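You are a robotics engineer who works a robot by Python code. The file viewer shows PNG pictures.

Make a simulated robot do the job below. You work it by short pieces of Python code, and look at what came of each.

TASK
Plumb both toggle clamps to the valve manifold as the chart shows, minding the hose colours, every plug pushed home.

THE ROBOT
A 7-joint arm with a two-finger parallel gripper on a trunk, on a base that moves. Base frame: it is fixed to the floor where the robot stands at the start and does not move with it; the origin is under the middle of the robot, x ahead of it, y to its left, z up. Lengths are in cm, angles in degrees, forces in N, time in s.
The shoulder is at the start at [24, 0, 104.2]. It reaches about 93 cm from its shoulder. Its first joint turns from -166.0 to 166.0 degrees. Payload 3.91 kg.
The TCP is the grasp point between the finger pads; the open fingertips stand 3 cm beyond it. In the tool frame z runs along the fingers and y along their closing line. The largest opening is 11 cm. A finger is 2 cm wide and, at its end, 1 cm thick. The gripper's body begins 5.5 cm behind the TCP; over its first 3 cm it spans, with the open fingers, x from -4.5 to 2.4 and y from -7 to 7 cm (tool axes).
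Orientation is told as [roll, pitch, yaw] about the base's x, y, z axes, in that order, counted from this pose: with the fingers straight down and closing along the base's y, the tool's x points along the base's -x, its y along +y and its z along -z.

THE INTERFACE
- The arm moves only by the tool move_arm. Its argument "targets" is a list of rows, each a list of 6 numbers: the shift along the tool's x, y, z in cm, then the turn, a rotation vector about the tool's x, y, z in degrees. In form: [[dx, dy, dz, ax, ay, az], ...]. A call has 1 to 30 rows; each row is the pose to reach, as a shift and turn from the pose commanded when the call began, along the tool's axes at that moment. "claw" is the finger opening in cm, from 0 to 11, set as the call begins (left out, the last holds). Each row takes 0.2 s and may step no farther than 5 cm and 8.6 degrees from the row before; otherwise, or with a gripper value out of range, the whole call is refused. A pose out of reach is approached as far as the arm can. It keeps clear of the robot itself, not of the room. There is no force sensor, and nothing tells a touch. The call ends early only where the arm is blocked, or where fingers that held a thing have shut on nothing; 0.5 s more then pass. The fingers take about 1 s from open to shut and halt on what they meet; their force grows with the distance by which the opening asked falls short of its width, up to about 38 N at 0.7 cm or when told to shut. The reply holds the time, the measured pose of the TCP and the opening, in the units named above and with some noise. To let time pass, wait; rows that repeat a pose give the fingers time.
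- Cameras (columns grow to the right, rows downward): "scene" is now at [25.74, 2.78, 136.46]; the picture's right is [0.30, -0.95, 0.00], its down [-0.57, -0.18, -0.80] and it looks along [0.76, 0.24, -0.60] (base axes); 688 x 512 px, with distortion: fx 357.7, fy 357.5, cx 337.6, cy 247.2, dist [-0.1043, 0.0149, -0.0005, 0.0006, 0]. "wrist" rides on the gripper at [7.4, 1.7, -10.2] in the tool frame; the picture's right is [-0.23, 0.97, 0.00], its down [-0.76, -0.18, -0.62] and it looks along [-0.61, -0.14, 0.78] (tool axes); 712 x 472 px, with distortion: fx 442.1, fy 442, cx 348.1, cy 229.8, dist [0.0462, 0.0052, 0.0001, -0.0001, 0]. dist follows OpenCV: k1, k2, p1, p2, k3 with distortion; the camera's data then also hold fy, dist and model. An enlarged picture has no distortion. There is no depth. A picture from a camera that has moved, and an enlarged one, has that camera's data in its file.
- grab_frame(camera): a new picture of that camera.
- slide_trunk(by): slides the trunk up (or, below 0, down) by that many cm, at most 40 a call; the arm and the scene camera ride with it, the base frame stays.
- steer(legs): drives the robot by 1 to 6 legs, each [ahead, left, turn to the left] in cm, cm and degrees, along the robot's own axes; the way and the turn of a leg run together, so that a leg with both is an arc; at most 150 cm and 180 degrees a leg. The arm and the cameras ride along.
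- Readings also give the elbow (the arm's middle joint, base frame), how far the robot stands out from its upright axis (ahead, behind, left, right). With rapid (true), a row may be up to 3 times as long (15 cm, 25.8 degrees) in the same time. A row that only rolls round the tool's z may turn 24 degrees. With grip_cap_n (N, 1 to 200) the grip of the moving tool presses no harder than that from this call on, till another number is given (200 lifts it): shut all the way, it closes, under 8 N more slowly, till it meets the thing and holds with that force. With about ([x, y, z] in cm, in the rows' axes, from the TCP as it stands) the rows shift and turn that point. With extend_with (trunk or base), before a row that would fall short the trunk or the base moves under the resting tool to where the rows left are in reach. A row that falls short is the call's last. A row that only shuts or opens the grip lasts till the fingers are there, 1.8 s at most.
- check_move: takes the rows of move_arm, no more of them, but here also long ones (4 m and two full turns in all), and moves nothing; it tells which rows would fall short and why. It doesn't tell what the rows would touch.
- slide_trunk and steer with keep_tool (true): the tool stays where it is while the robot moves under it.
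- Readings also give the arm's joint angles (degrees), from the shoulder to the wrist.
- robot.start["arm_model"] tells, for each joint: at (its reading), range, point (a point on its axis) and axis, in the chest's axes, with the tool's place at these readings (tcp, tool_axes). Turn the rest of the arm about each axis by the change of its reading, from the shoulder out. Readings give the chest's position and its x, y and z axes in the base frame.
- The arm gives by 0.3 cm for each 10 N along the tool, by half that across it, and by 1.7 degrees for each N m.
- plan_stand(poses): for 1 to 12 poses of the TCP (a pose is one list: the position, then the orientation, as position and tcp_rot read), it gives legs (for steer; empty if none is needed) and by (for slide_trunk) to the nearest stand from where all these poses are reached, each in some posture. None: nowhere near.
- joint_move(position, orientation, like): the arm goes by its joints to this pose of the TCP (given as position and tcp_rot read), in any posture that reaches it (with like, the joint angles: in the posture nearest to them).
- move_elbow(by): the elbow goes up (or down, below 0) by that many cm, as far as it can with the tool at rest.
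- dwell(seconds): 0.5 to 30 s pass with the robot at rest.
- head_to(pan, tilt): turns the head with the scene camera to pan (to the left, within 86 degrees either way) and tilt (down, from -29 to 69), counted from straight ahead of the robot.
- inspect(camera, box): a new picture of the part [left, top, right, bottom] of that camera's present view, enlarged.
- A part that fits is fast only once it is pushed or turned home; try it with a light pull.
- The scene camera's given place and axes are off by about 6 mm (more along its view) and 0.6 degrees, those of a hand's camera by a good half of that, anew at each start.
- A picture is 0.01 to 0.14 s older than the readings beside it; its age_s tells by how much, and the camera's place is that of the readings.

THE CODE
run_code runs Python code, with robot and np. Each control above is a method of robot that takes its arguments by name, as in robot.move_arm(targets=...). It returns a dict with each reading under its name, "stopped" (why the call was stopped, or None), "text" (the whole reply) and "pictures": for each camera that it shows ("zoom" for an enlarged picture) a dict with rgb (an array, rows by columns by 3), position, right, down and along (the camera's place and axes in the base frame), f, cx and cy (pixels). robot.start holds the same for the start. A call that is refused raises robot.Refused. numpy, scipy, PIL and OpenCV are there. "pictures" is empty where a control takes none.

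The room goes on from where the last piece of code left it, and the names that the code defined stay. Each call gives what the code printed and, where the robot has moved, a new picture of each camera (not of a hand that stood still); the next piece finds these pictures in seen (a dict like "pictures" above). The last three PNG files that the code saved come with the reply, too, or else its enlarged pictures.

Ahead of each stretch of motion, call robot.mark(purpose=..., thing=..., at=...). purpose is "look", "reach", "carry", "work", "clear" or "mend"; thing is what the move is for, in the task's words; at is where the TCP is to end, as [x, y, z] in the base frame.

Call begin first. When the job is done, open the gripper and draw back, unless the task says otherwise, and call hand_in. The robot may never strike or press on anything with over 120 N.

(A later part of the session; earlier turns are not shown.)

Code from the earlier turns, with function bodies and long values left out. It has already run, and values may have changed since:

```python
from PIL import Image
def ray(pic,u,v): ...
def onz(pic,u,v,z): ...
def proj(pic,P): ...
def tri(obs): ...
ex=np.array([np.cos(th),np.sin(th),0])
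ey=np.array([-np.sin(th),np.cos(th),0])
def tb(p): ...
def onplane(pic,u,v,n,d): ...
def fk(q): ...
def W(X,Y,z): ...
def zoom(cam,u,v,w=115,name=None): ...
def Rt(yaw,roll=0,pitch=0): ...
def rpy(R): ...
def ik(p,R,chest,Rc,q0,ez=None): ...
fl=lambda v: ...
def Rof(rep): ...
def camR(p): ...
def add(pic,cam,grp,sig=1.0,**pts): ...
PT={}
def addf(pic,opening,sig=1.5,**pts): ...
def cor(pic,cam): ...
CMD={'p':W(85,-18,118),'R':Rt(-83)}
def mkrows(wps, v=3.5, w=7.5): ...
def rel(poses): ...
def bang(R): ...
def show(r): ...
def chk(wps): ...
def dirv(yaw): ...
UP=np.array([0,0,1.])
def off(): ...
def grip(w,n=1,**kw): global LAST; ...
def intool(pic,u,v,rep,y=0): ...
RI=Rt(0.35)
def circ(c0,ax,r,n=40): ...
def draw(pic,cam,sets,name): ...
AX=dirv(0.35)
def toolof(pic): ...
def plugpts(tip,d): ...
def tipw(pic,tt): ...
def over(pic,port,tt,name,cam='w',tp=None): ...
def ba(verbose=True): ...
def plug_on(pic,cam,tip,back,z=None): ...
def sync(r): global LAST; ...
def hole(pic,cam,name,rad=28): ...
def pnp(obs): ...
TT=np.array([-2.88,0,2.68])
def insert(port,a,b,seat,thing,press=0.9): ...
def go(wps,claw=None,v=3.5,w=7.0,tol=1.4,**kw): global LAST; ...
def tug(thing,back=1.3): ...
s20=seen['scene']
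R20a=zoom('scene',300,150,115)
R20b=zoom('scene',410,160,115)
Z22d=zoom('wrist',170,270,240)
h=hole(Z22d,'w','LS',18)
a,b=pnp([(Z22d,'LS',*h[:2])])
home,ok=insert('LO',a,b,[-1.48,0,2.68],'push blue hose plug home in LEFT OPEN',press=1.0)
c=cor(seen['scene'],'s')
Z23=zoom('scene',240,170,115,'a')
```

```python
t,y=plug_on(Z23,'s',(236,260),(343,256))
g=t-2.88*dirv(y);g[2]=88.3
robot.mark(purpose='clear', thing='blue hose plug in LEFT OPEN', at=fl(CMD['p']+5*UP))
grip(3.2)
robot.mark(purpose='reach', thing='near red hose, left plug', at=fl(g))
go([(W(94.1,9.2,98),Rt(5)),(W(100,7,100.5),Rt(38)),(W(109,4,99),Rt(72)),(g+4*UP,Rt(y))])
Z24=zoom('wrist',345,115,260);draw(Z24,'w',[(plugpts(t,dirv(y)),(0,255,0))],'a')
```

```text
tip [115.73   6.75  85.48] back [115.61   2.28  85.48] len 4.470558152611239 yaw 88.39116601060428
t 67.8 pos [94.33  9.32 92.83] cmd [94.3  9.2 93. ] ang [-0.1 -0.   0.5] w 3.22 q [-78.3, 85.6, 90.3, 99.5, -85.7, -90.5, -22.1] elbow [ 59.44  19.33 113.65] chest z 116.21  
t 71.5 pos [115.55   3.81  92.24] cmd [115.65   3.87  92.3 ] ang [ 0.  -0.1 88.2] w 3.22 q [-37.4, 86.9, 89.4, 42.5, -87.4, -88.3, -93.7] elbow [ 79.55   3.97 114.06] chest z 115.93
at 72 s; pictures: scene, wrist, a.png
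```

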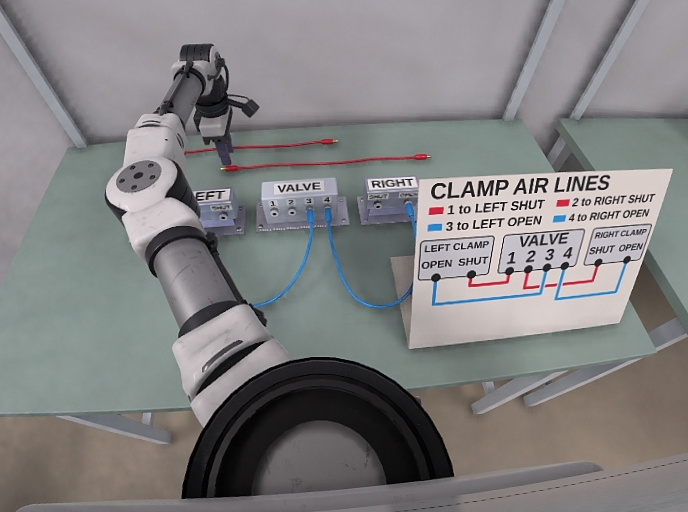

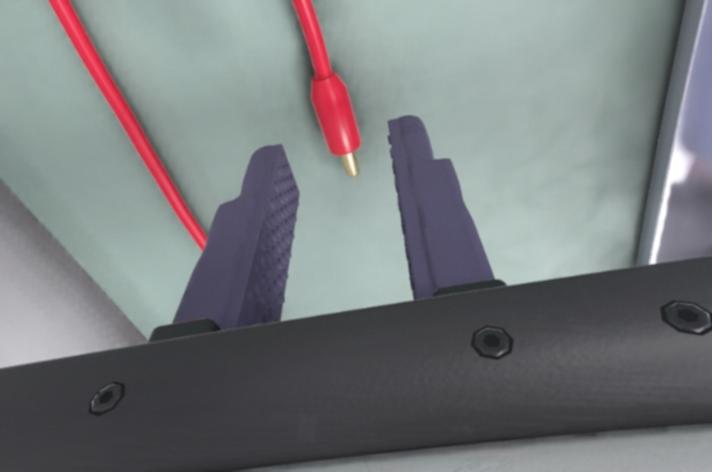

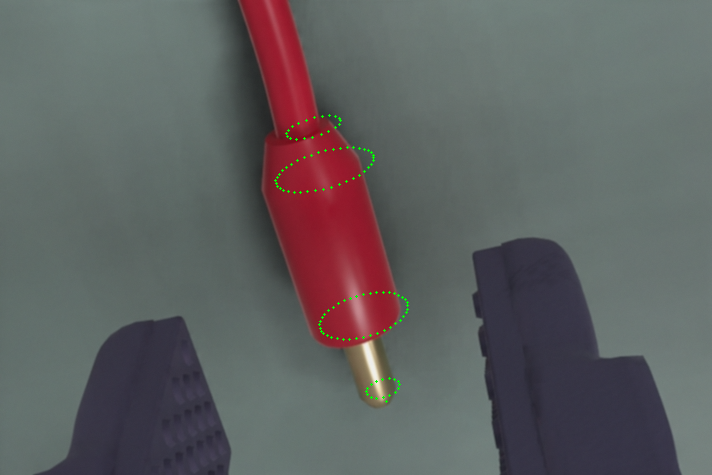

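```python
t,y=plug_on(Z24,'w',(380,408),(297,134))
g=t-2.85*dirv(y);g[2]=88.33
o=(toolof(Z24)[0]-CMD['p']);print('off',tb(o));g[:2]-=0.8*o[:2]
go([(g,Rt(y))],v=2)
G25=zoom('wrist',350,195,280);print(tb(toolof(G25)[0]))
grip(0)
Z25=zoom('wrist',350,195,280);print(tb(toolof(Z25)[0]))
draw(Z25,'w',[(plugpts(tipw(Z25,TT),dirv(y)),(0,255,0))],'b')
assert 1.1<LAST['gripper_width']<1.4
pre=PT['RS']-RI@TT-1.0*AX
robot.mark(purpose='carry', thing='red hose over the rig to RIGHT SHUT', at=fl(pre))
go([(W(114.5,1,102),Rt(70,0,-8)),(W(112,-4,124),Rt(38,0,-38)),(W(109,-6,144),Rt(5,0,-70))],v=4,w=7.5)
Z26=zoom('wrist',350,195,280);draw(Z26,'w',[(plugpts(tipw(Z26,TT),-toolof(Z26)[1][:,0]),(0,255,0))],'a')
```

```text
tip [115.86   6.84  85.48] back [115.84   2.34  85.48] len 4.5080173324889525 yaw 89.82240254642132
off [-0.12 -0.02  0.06]
t 72.6 pos [115.85   4.04  88.16] cmd [115.94   4.01  88.33] ang [ 0.1 -0.1 89.6] w 3.22 q [-35.7, 83.5, 89.4, 38.7, -85.4, -85.4, -93.1] elbow [ 79.87   2.9  111.74] chest z 115.93  
[115.79   4.01  88.18]
t 73.6 pos [115.83   4.05  88.16] cmd [115.94   4.01  88.33] ang [ 0.1 -0.1 89.6] w 1.25 q [-35.8, 83.5, 89.4, 38.9, -85.4, -85.4, -93.2] elbow [ 79.87   2.9  111.74] chest z 115.93  
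[115.77   4.02  88.18]
t 78.0 pos [108.8   -5.88 143.96] cmd [109.  -6. 144.] ang [ -0.2 -70.2   5.3] w 1.25 q [-58.8, 107.6, 51.5, 93.9, -62.2, -75.4, -43.9] elbow [ 68.47  12.16 129.11] chest z 116.18
at 79 s; pictures: scene, wrist, b.png, a.png
```

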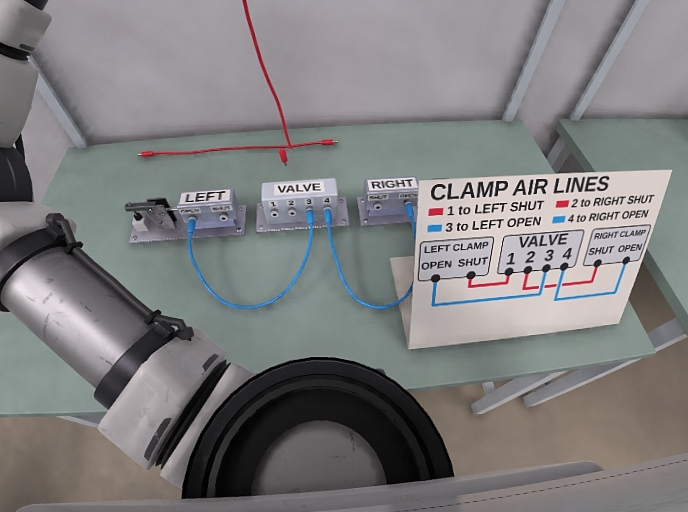

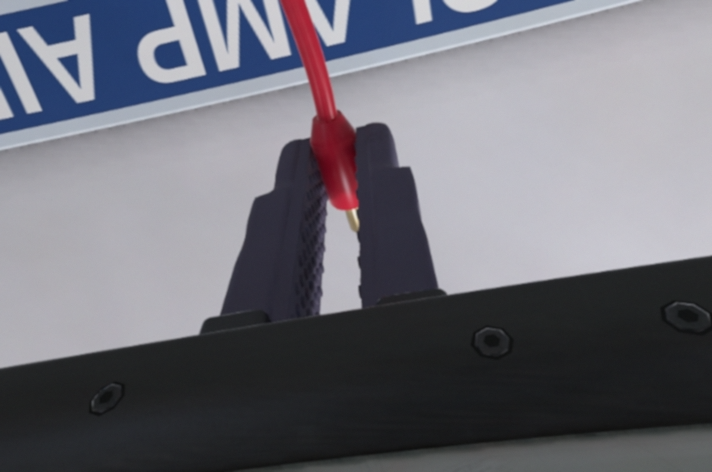

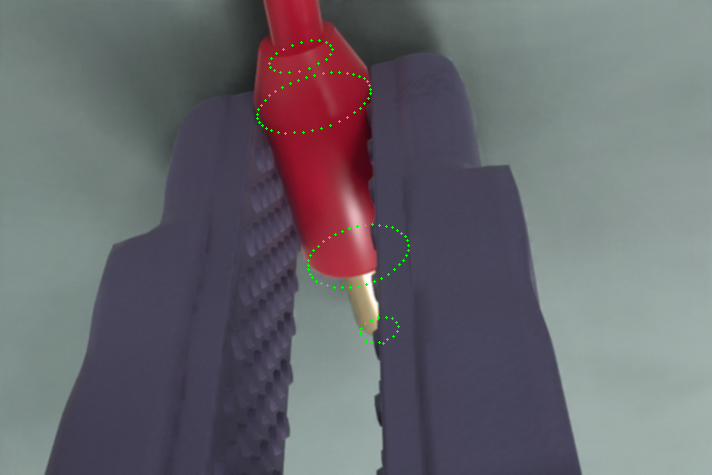

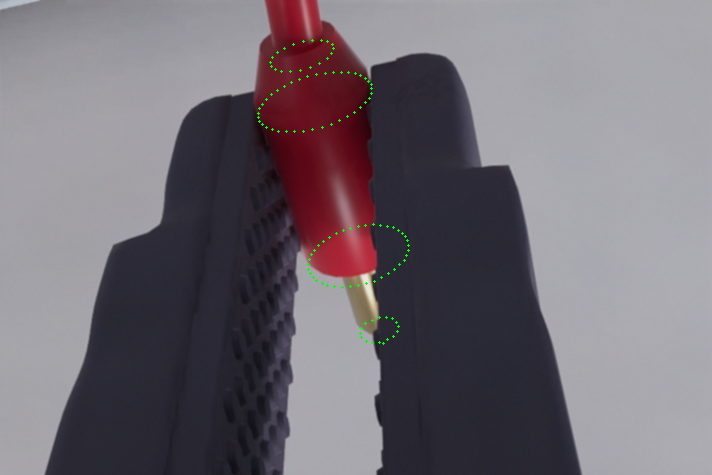

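```python
go([(W(101,-3,146.5),Rt(-3,0,-72)),(W(87,4,145.5),Rt(-18,0,-70)),(W(73.5,13.5,136.5),Rt(-35,0,-60))],v=3)
for i in range(2):
    p=robot.grab_frame(camera='scene')['pictures']['scene'];Image.fromarray(p['rgb']).save('ab'[i]+'.png')
```

```text
t 85.7 pos [ 73.39  13.73 136.49] cmd [ 73.5  13.5 136.5] ang [  0.1 -60.2 -35.2] w 1.25 q [-96.7, 79.4, 21.6, 103.0, -122.7, -101.5, 11.7] elbow [ 46.18  20.8  113.17] chest z 116.37
at 87 s; pictures: scene, wrist, a.png, b.png
```

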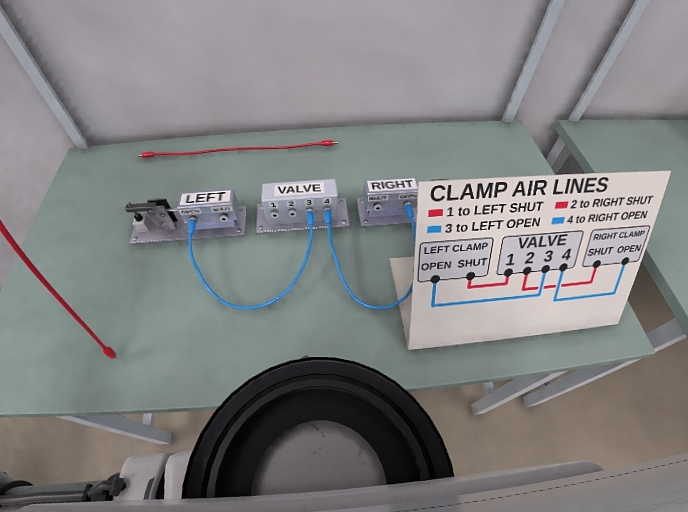

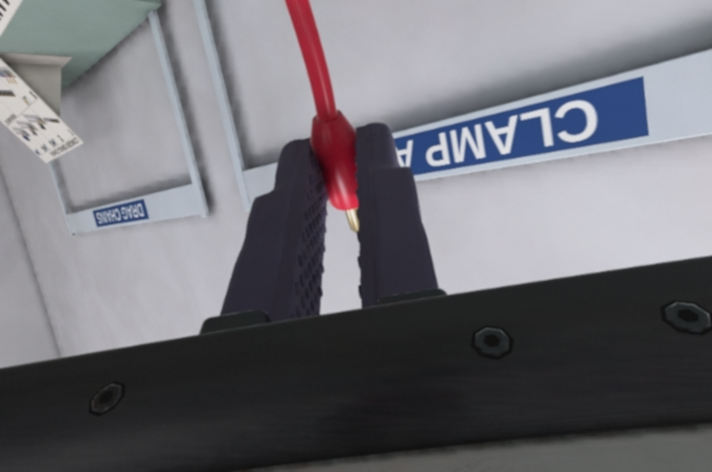

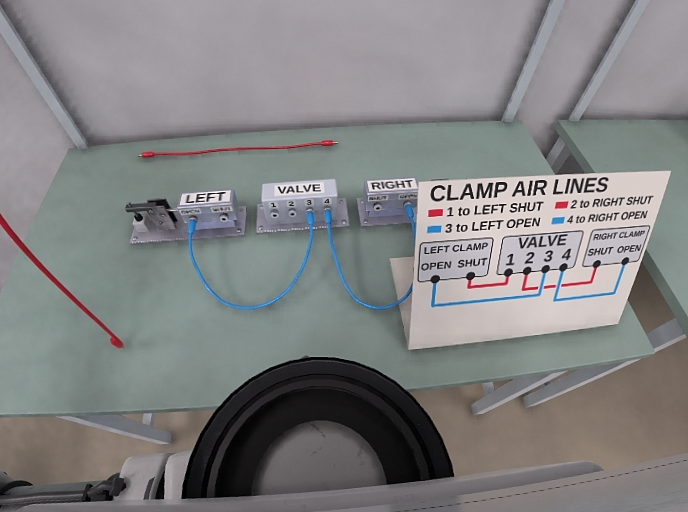

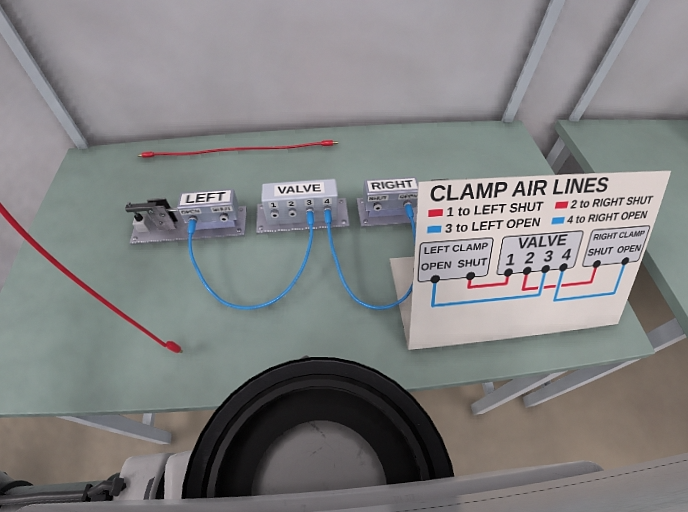

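```python
TR=np.array([-2.7,0,2.7])
pre=PT['RS']-RI@TR-1.0*AX
wps=[(W(75,6,131),Rt(-42,0,-50)),(W(76.5,-8,120),Rt(-52,0,-30)),(W(80,-17.5,106),Rt(-55,0,-10)),(W(87.5,-22.5,97.5),Rt(-32)),(pre,RI)]
chk(wps)
go(wps,v=3.5)
Z27=zoom('wrist',350,195,280);over(Z27,'RS',TR,'a')
Z27b=zoom('wrist',560,200,300,'c')
print(proj(cor(Z27b,'w'),[PT[n] for n in ('sR','Rfl','sV','Vfr')]))
```

```text
every row is in reach
t 95.8 pos [ 92.38 -28.81  93.04] cmd [ 92.52 -28.81  93.03] ang [0.  0.1 0.6] w 1.25 q [-39.3, 87.7, 92.7, 112.3, -87.0, -88.4, -74.0] elbow [ 78.63   4.89 114.76] chest z 116.3  
tip - port [-1.16  0.15 -0.06] ang [-0.1   0.03  0.54] tool-cmd [-0.16  0.15 -0.06]
[[  9.58 216.54]
 [ 57.51 148.15]
 [270.61 180.8 ]
 [203.55 132.69]]
at 96 s; pictures: scene, wrist, a.png, c.png
```

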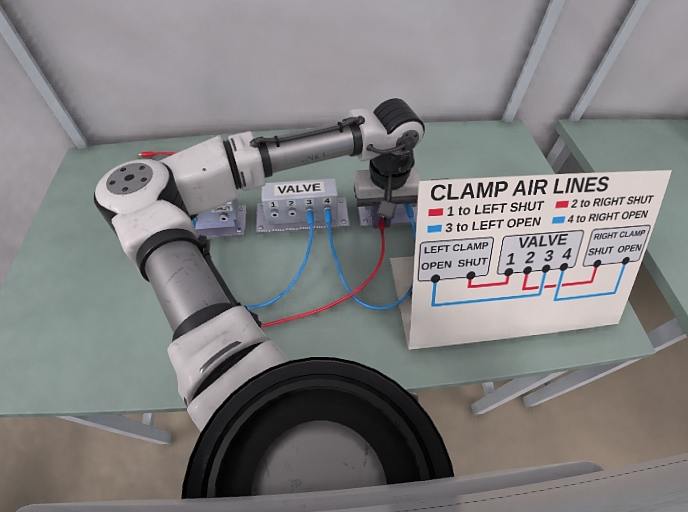

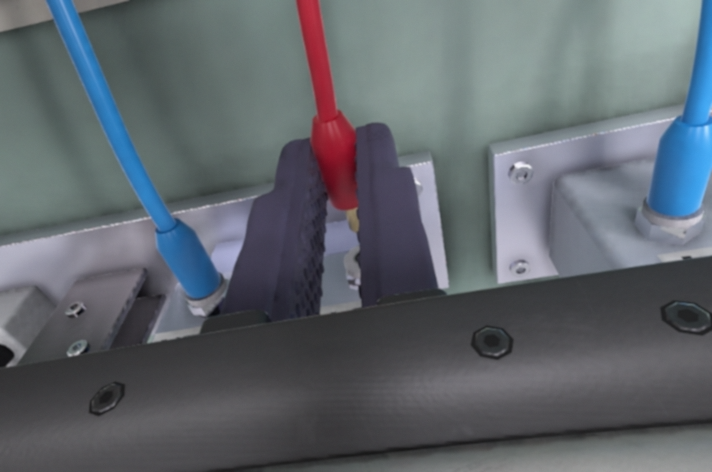

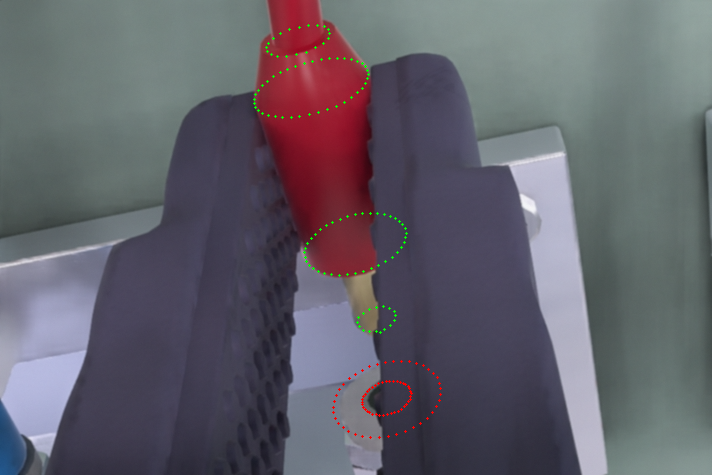

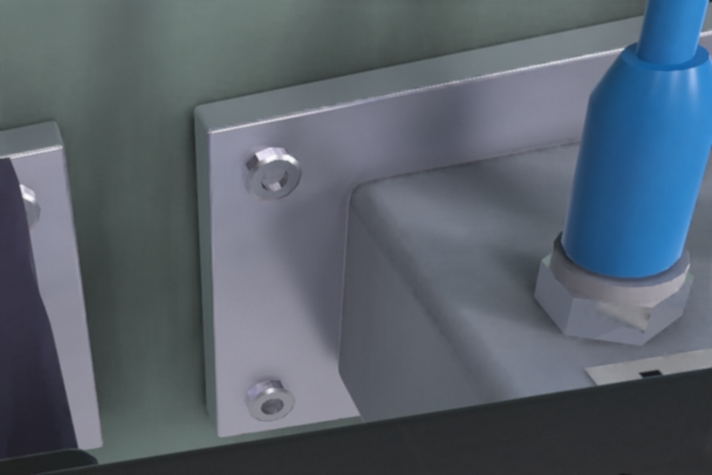

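```python
a,b=pnp([(Z27b,'sV',275,179),(Z27b,'Vfr',209,132),(Z27b,'Rfl',62,147)]);print('port in tool',b.T@(PT['RS']-a))
home,ok=insert('RS',a,b,[-1.17,0,2.69],'push red hose plug home in RIGHT SHUT',press=1.0)
if ok: tug('light pull on the plug in RIGHT SHUT')
```

```text
pnp shift [ 0.   -0.08  0.  ] [-0. -0. -0.] res [0.013, 0.015, 0.003]
port in tool [-3.86 -0.08  2.64]
travel 2.6866593017651965 lateral [ 0.   -0.07  0.05]
t 97.0 pos [ 94.06 -28.86  93.07] cmd [ 94.4  -28.86  93.07] ang [-0.1  0.6  0.4] w 1.25 q [-38.0, 88.8, 92.8, 108.5, -88.4, -87.9, -71.4] elbow [ 78.96   4.17 114.96] chest z 116.06  
lag 0.10199443625528089
t 98.2 pos [ 95.1  -28.89  93.07] cmd [ 96.2  -28.85  93.07] ang [ 0.1  1.  -0. ] w 1.25 q [-37.0, 88.5, 92.6, 105.8, -88.8, -88.4, -69.2] elbow [ 79.84   3.85 114.94] chest z 116.11  
tool-home [0.02 0.04 0.01]
t 99.3 pos [ 95.05 -28.89  93.02] cmd [ 94.9  -28.86  93.07] ang [-0.2 -0.1  0.1] w 1.25 q [-37.7, 88.4, 92.4, 107.4, -87.5, -88.0, -70.3] elbow [ 79.11   4.02 114.82] chest z 115.96  
tool-cmd [ 0.15  0.15 -0.  ]
at 99 s; pictures: scene, wrist, a.png, b.png, c.png
```

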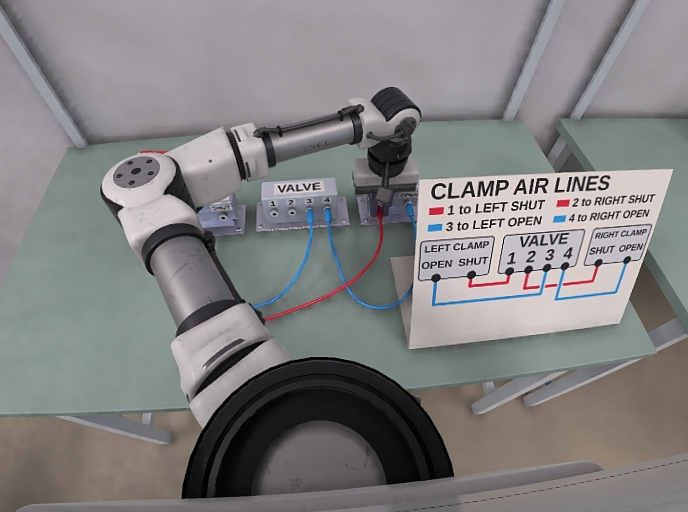

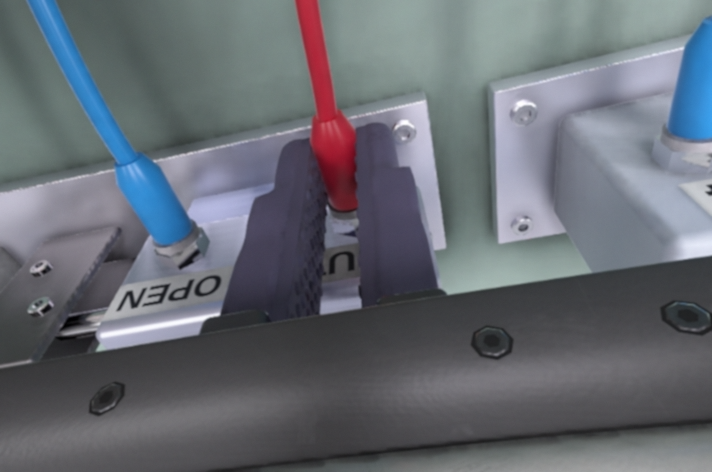

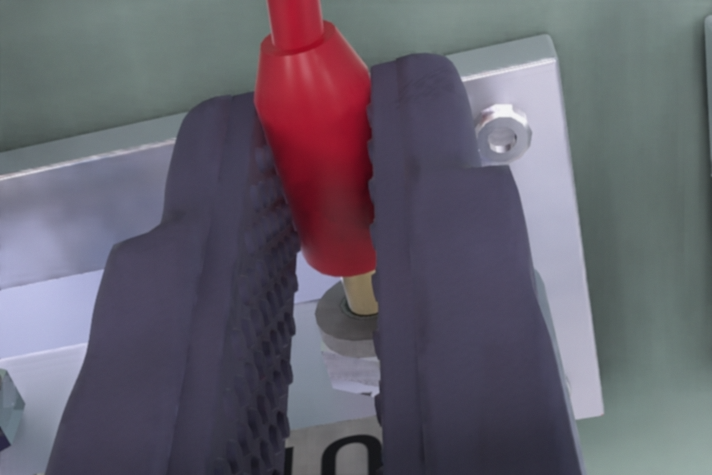

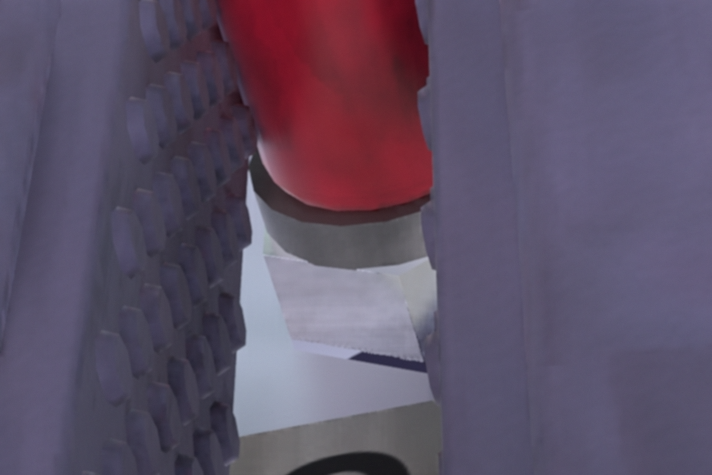

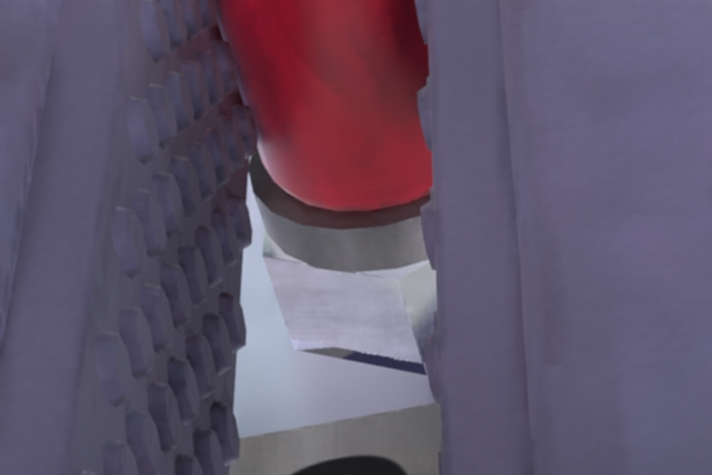

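```python
c=cor(seen['scene'],'s')
pts=[PT['RS']-3*AX]+[onz(c,u,v,z) for u,v,z in [(380,250,89),(367,275,87),(335,294,85.8),(300,308,85.3),(268,319,85.3)]]
L=sum(np.linalg.norm(pts[i+1]-pts[i]) for i in range(len(pts)-1));print([tb(p) for p in pts],L)
d=pts[-1]-pts[-2];d/=np.linalg.norm(d);est=pts[-1]+d*(44.5+1.5-L);print(tb(est),tb(d))
robot.mark(purpose='clear', thing='red hose plug in RIGHT SHUT', at=fl(CMD['p']+3.5*UP))
grip(3.2)
zoom('wrist',345,215,120,'b')
robot.mark(purpose='reach', thing='free plug of the red hose', at=fl(est+3*UP))
est[2]=96.5
go([(CMD['p']+3.2*UP-0.3*AX,RI),(W(89,-15,98),Rt(22)),(est-1.5*ey+0.7*ex,Rt(97))])
Z28=zoom('wrist',345,100,300,'a')
```

```text
[array([ 93.22, -28.8 ,  90.33]), array([ 86.56, -27.82,  89.  ]), array([ 82.4 , -24.88,  87.  ]), array([ 79.5 , -18.51,  85.8 ]), array([ 77.41, -11.82,  85.3 ]), array([75.68, -5.92, 85.3 ])] 32.61217866499976
[71.92  6.93 85.3 ] [-0.28  0.96  0.  ]
t 100.0 pos [ 94.68 -28.85  93.01] cmd [ 94.9  -28.86  93.07] ang [-0.2 -0.2 -0. ] w 3.24 q [-37.8, 88.4, 92.4, 107.7, -87.5, -87.9, -70.5] elbow [ 79.21   4.02 114.78] chest z 116.01  
t 104.3 pos [72.71  5.47 96.43] cmd [72.62  5.43 96.5 ] ang [-0.1  0.2 97. ] w 3.24 q [-110.6, 90.2, 88.6, 139.2, -91.2, -90.6, -126.0] elbow [ 39.34  19.96 116.52] chest z 116.13
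at 104 s; pictures: scene, wrist, b.png, a.png
```

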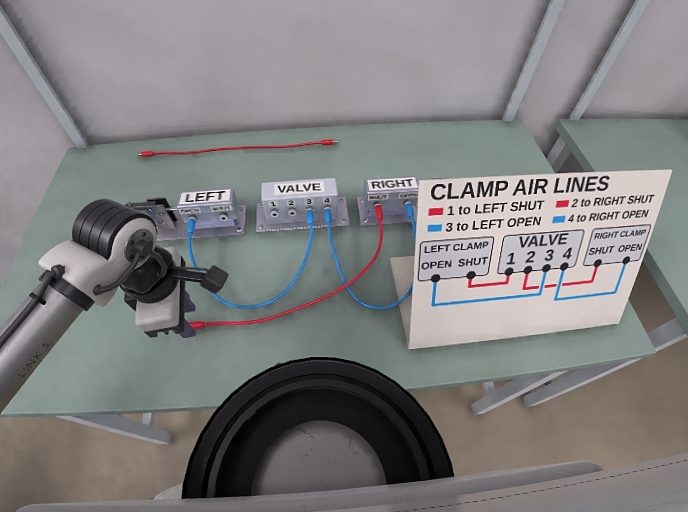

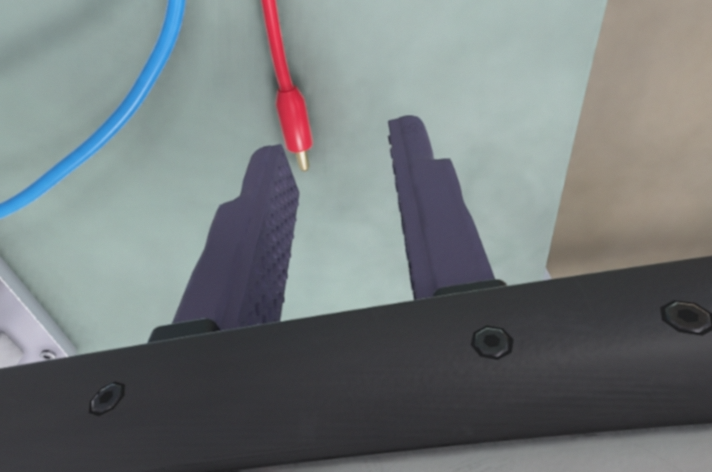

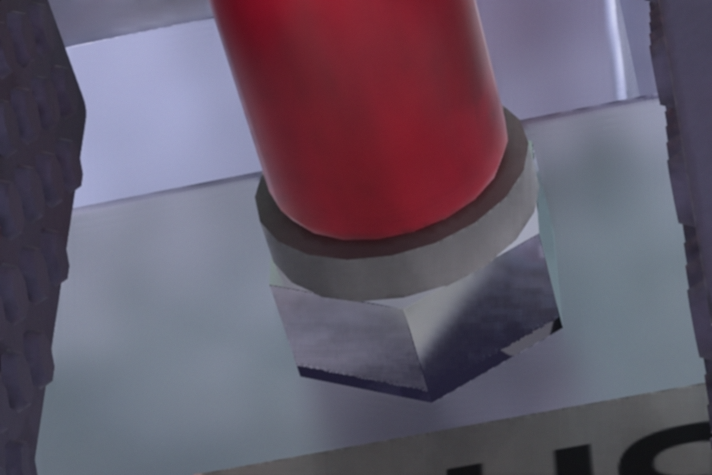

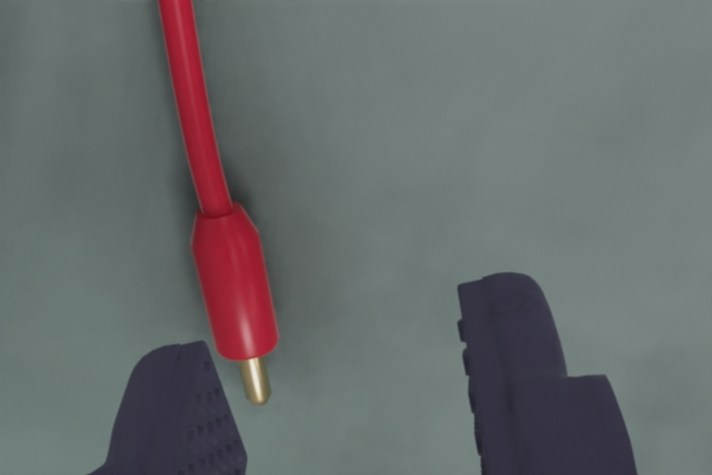

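```python
t,y=plug_on(Z28,'w',(260,406),(218,210))
g=t-2.92*dirv(y);g[2]=88.3
o=(toolof(Z28)[0]-CMD['p']);print('off',tb(o));g[:2]-=0.6*o[:2]
robot.mark(purpose='reach', thing='free plug of the red hose', at=fl(g))
go([(g+3*UP,Rt(y)),(g,Rt(y))],v=2.5)
G29=zoom('wrist',350,195,280);print(tb(toolof(G29)[0]))
grip(0)
Z29=zoom('wrist',350,195,280);print(tb(toolof(Z29)[0]))
draw(Z29,'w',[(plugpts(tipw(Z29,TT),dirv(y)),(0,255,0))],'b')
assert 1.1<LAST['gripper_width']<1.4
pre=PT['P2']-RI@TT-1.0*AX
robot.mark(purpose='carry', thing='red hose plug to valve port 2', at=fl(pre))
go([(g+3.5*UP+0.7*ex-1*ey,Rt(y-7)),(W(85,-5.5,94.5),Rt(42)),(pre,RI)])
Z30=zoom('wrist',350,195,280);over(Z30,'P2',TT,'a')
Z30b=zoom('wrist',560,200,300,'c')
print(hole(Z30b,'w','P1'),proj(cor(Z30b,'w'),[PT[n] for n in ('P1','sL','Lfr','Vfl')]))
```

```text
tip [75.21 10.34 85.48] back [75.28  5.81 85.48] len 4.537163858351728 yaw 90.89135311677632
off [-0.07  0.05 -0.08]
t 105.7 pos [75.36  7.61 88.25] cmd [75.3   7.39 88.3 ] ang [ 0.2  0.2 91. ] w 3.24 q [-107.2, 85.3, 100.6, 131.8, -79.7, -85.3, -116.9] elbow [ 41.42  20.06 112.3 ] chest z 116.05  
[75.16  7.5  88.2 ]
t 106.5 pos [75.35  7.6  88.26] cmd [75.3   7.39 88.3 ] ang [ 0.2  0.2 91. ] w 1.26 q [-107.2, 85.3, 100.6, 131.8, -79.7, -85.3, -116.9] elbow [ 41.42  20.06 112.3 ] chest z 116.05  
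[75.14  7.49 88.21]
t 109.9 pos [ 92.1  -10.95  92.76] cmd [ 92.32 -11.22  92.9 ] ang [-0.1 -0.1  0.4] w 1.26 q [-64.1, 88.2, 93.1, 116.6, -87.1, -87.9, -53.4] elbow [ 67.57  15.51 114.89] chest z 116.17  
tip - port [-0.99  0.05 -0.03] ang [-0.11 -0.07  0.46] tool-cmd [ 0.01  0.05 -0.04]
(130.61325503355704, 339.9010067114094, 1192) [[137.36 333.25]
 [571.61 105.41]
 [502.65  55.08]
 [347.52 101.05]]
at 110 s; pictures: scene, wrist, b.png, a.png, c.png
```

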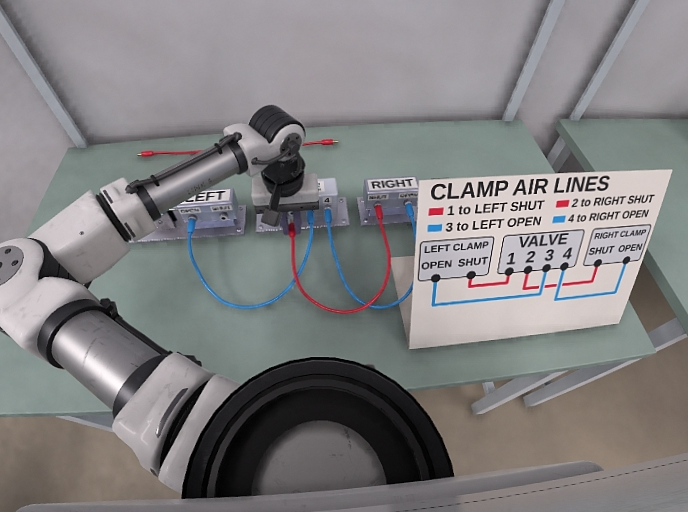

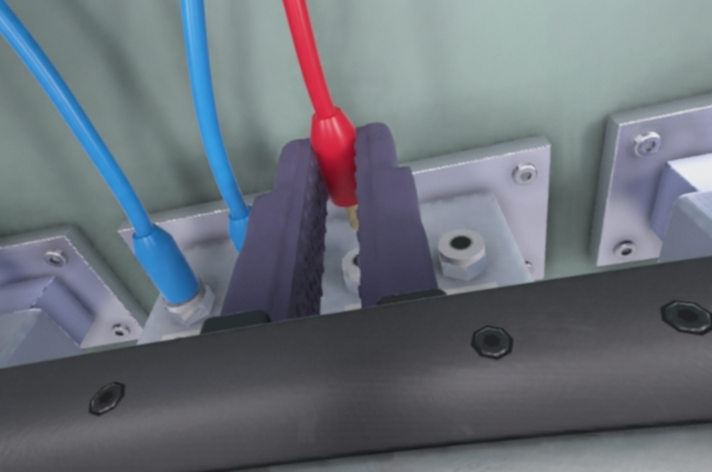

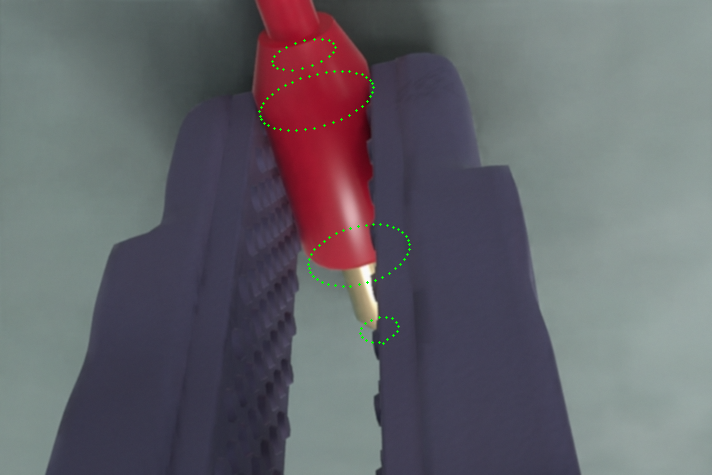

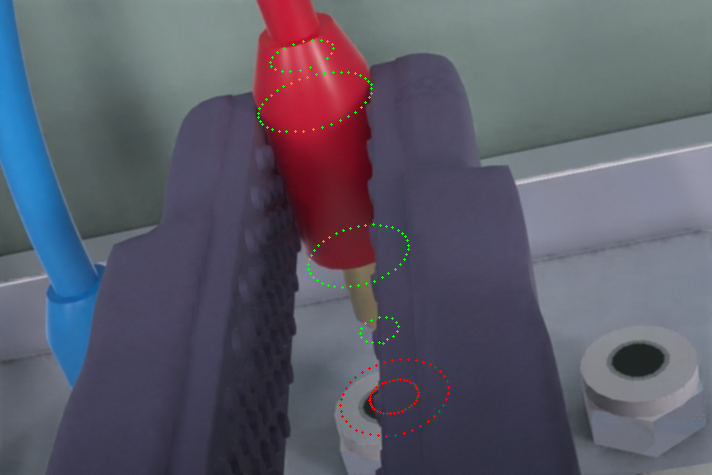

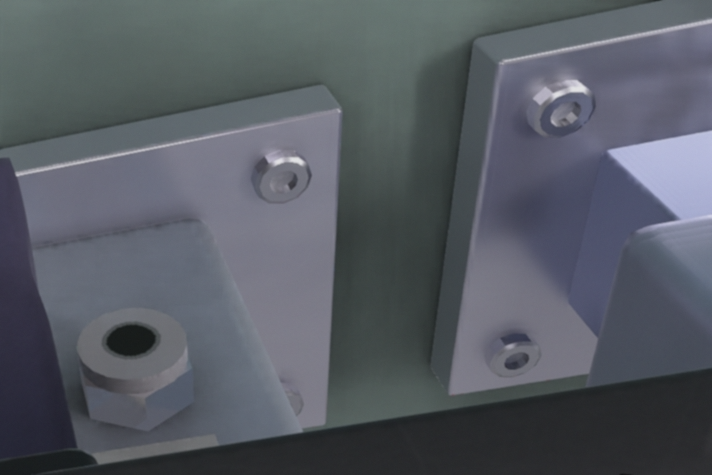

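```python
TR=np.array([-2.6,0,2.72])
draw(G29,'w',[(plugpts(tipw(G29,TR),dirv(y)),(0,255,0))],'b')
over(Z30,'P2',TR,'a')
Z30s=zoom('scene',292,220,115);over(Z30s,'P2',TR,'c','s',Z30)
Z30d=zoom('wrist',120,260,240)
print(proj(cor(seen['wrist'],'w'),[PT['sR'],PT['Vfr']]))
a,b=pnp([(Z30b,'P1',130.6,339.9),(Z30b,'sL',567,114),(Z30b,'Lfr',499,63),(Z30b,'Vfl',341,109)]);print('port in tool',b.T@(PT['P2']-a))
```

```text
tip - port [-1.27  0.05 -0.07] ang [-0.11 -0.07  0.46] tool-cmd [ 0.01  0.05 -0.04]
tip - port [-1.27  0.05 -0.07] ang [-0.11 -0.07  0.46] tool-cmd [ 0.01  0.05 -0.04]
[[ 54.4  258.1 ]
 [117.72 228.54]]
pnp shift [-0.07  0.11 -0.07] [-0.05  0.01  0.04] res [0.025, 0.016, 0.023, 0.024]
port in tool [-3.94 -0.17  2.58]
at 110 s; pictures: b.png, a.png, c.png
```

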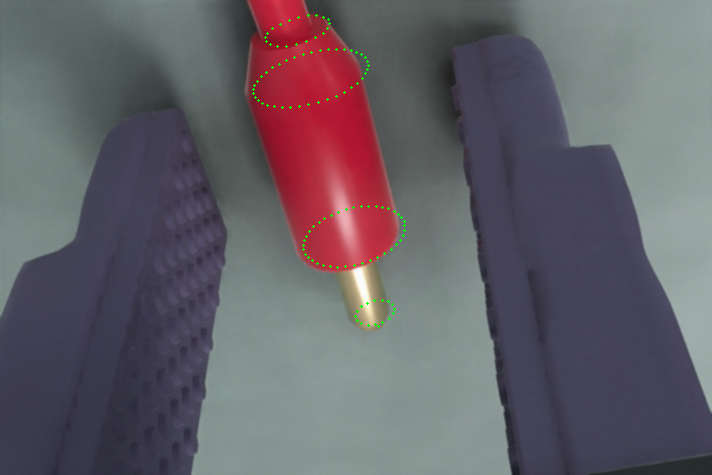

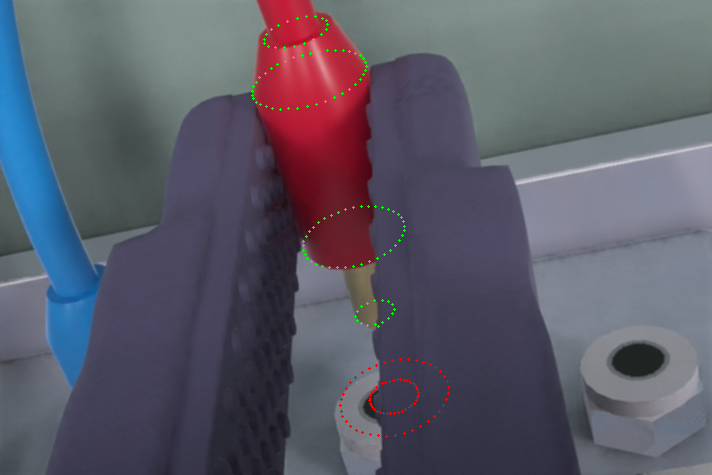

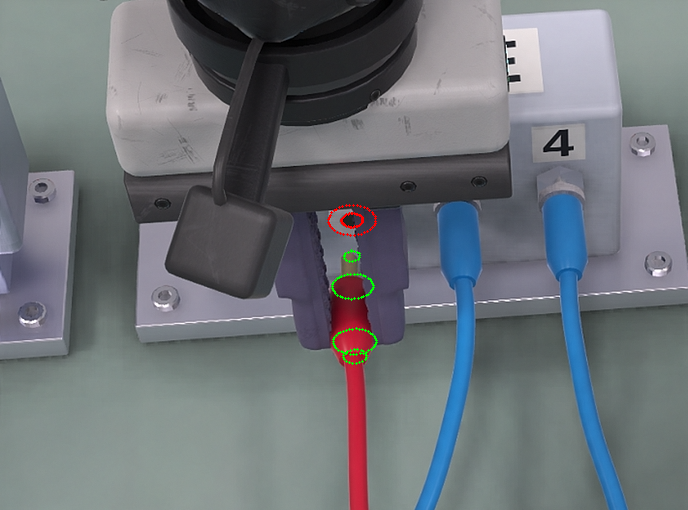

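```python
home,ok=insert('P2',a,b,[-1.05,-0.01,2.66],'push red hose plug home in valve port 2',press=0.95)
if ok: tug('light pull on the plug in valve port 2',1.25)
```

```text
travel 2.8894825873701295 lateral [ 0.   -0.15  0.08]
t 111.4 pos [ 94.13 -11.35  93.06] cmd [ 94.41 -11.36  92.98] ang [-0.2  0.   0.5] w 1.27 q [-61.6, 88.2, 93.3, 112.4, -87.2, -87.6, -51.8] elbow [ 69.19  14.83 115.23] chest z 116.5  
lag 0.20399875609268225
t 112.6 pos [ 95.05 -11.16  93.09] cmd [ 96.16 -11.34  92.98] ang [0.  1.5 0.3] w 1.27 q [-59.7, 88.0, 93.1, 109.2, -88.3, -88.8, -50.3] elbow [ 70.05  14.11 115.03] chest z 116.56  
tool-home [0.   0.06 0.2 ]
t 113.5 pos [ 95.   -11.22  93.03] cmd [ 94.91 -11.35  92.98] ang [ 0.1 -0.2  0.5] w 1.27 q [-60.8, 87.9, 92.9, 111.1, -86.8, -88.0, -51.4] elbow [ 69.38  14.48 115.01] chest z 116.53  
tool-cmd [0.09 0.12 0.02]
at 113 s; pictures: scene, wrist, a.png, b.png, c.png
```

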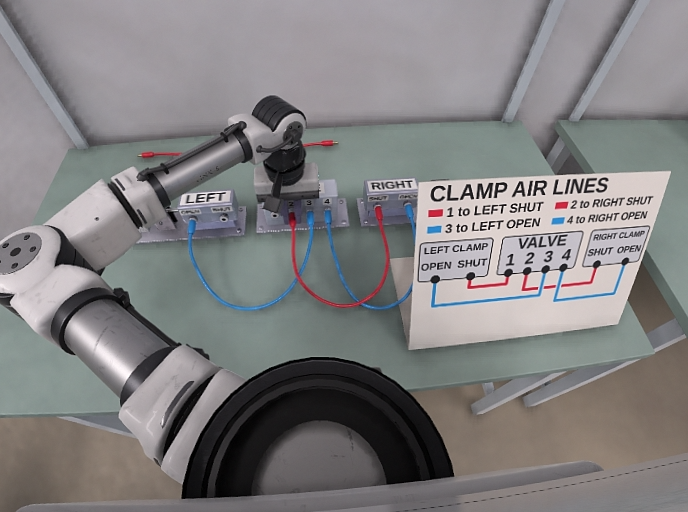

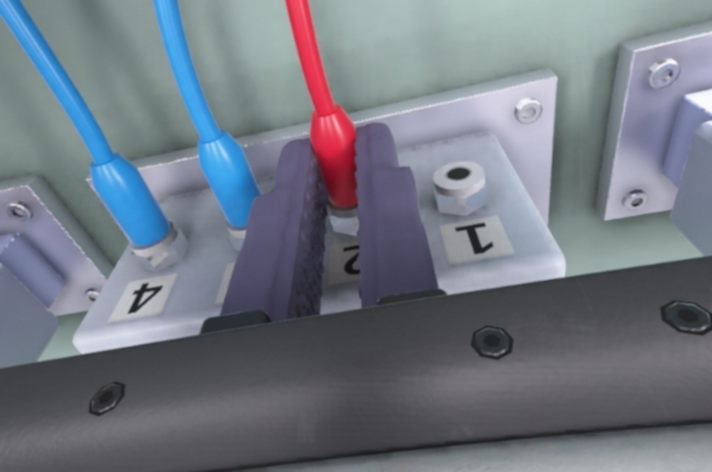

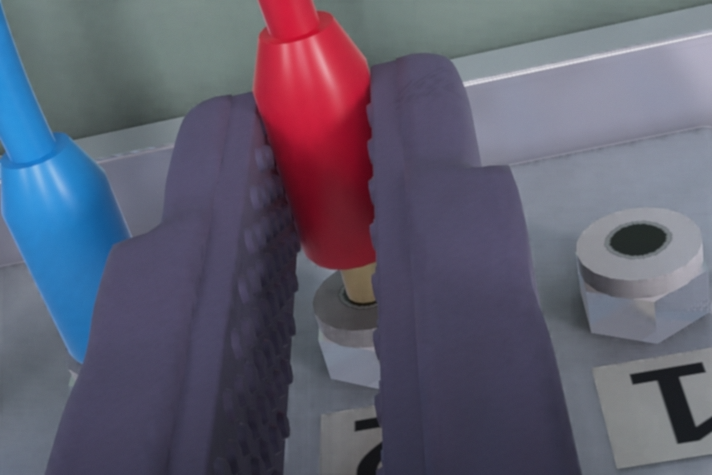

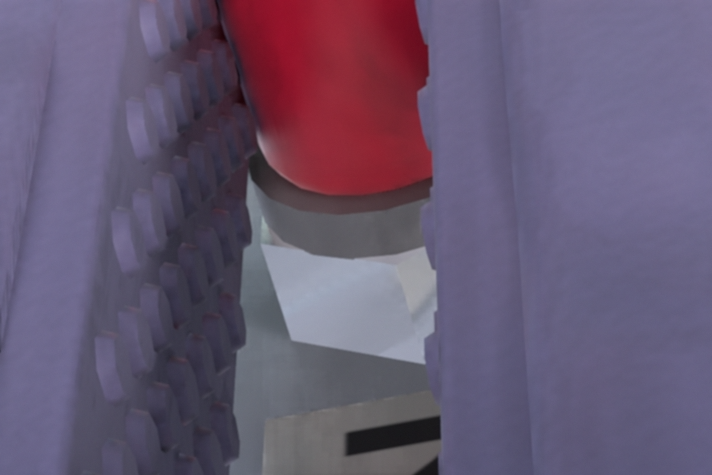

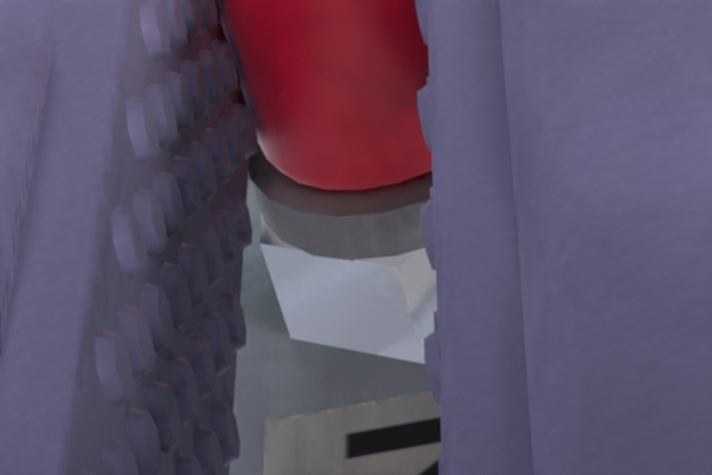

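```python
robot.mark(purpose='clear', thing='red hose plug in valve port 2', at=fl(CMD['p']))
grip(2.7)
Z31=zoom('wrist',345,215,120,'a')
Z31b=zoom('wrist',260,205,280,'b')
Z31s=zoom('scene',305,215,115,'c')
```

```text
t 114.2 pos [ 94.91 -11.32  92.93] cmd [ 94.91 -11.35  92.98] ang [ 0.1 -0.2  0.5] w 2.66 q [-60.8, 87.8, 93.1, 111.4, -86.6, -87.9, -51.6] elbow [ 69.24  14.6  114.74] chest z 116.53
at 114 s; pictures: scene, wrist, a.png, b.png, c.png
```

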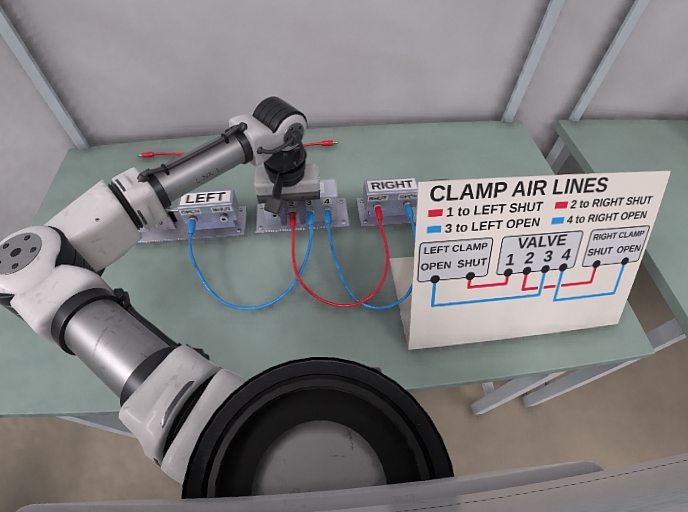

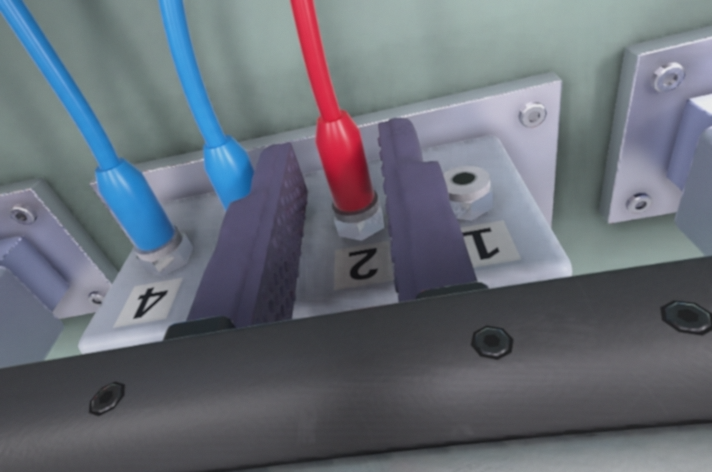

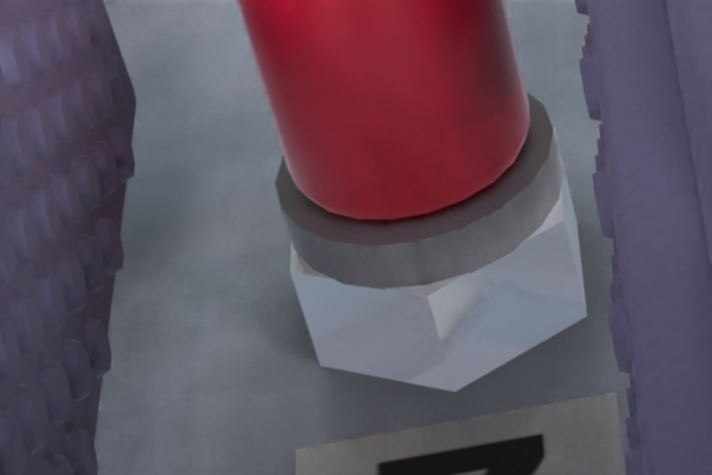

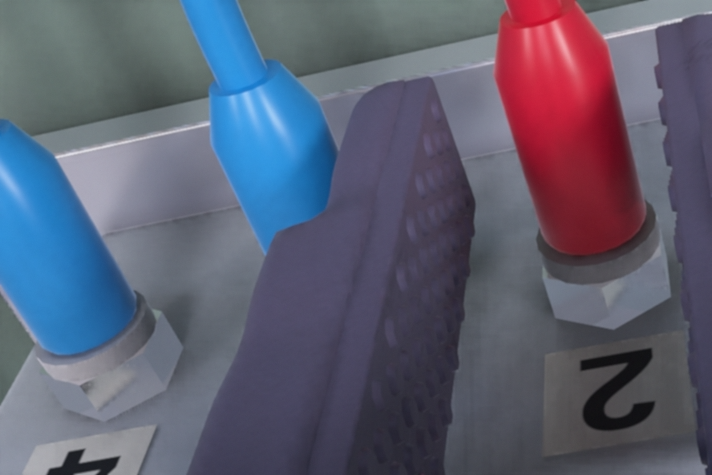

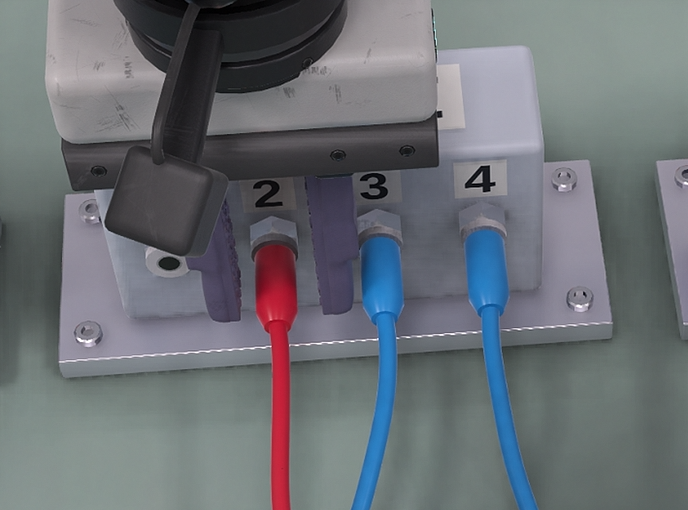

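```python
Zb=zoom('wrist',560,160,300);h=hole(Zb,'w','P1',20);print(h)
a,b=pnp([(Zb,'P1',*h[:2])]);pin=b.T@(PT['P2']-a);print('port in tool',pin)
d=PT['P2']-(a+b@np.array([-1.5,0,2.6]));print(tb(d));assert np.linalg.norm(d)<0.6
robot.mark(purpose='work', thing='push red hose plug home in valve port 2', at=fl(CMD['p']+d))
go([(CMD['p']+d,RI)],v=0.5)
grip(0)
zoom('wrist',345,215,120,'a')
go([(CMD['p']+1.0*AX,Rt(0.35,0,-1.3))],v=0.4)
z=zoom('wrist',345,215,120,'b');print('tool-cmd',tb(toolof(z)[0]-CMD['p']))
tug('light pull on the plug in valve port 2',1.3)
```

```text
(136.6606409202958, 281.65981922760886, 1217)
pnp shift [-0.07  0.04 -0.04] [-0.  0.  0.] res [0.002]
port in tool [-1.3   0.14  2.7 ]
[-0.2   0.14 -0.1 ]
t 114.7 pos [ 94.61 -11.22  92.89] cmd [ 94.71 -11.21  92.88] ang [ 0.1 -0.2  0.5] w 2.66 q [-61.1, 87.7, 93.2, 111.7, -86.5, -87.8, -51.6] elbow [ 69.39  14.31 114.62] chest z 116.54  
t 115.7 pos [ 94.61 -11.23  92.9 ] cmd [ 94.71 -11.21  92.88] ang [ 0.  -0.2  0.5] w 1.24 q [-61.1, 87.7, 93.2, 111.7, -86.5, -87.8, -51.5] elbow [ 69.39  14.31 114.62] chest z 116.54  
t 116.6 pos [ 94.67 -11.22  92.93] cmd [ 95.71 -11.21  92.88] ang [0.  0.7 0. ] w 1.24 q [-60.6, 87.5, 93.1, 110.6, -87.1, -88.4, -50.6] elbow [ 69.55  14.05 114.39] chest z 116.6  
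tool-cmd [-0.96  0.05 -0.02]
t 117.4 pos [ 94.62 -11.22  92.9 ] cmd [ 94.41 -11.22  92.88] ang [-0.5 -0.2  0.2] w 1.24 q [-61.5, 88.0, 93.2, 111.9, -87.0, -87.3, -51.1] elbow [ 69.04  14.76 115.06] chest z 116.43  
tool-cmd [0.28 0.01 0.1 ]
at 117 s; pictures: scene, wrist, a.png, b.png, c.png
```

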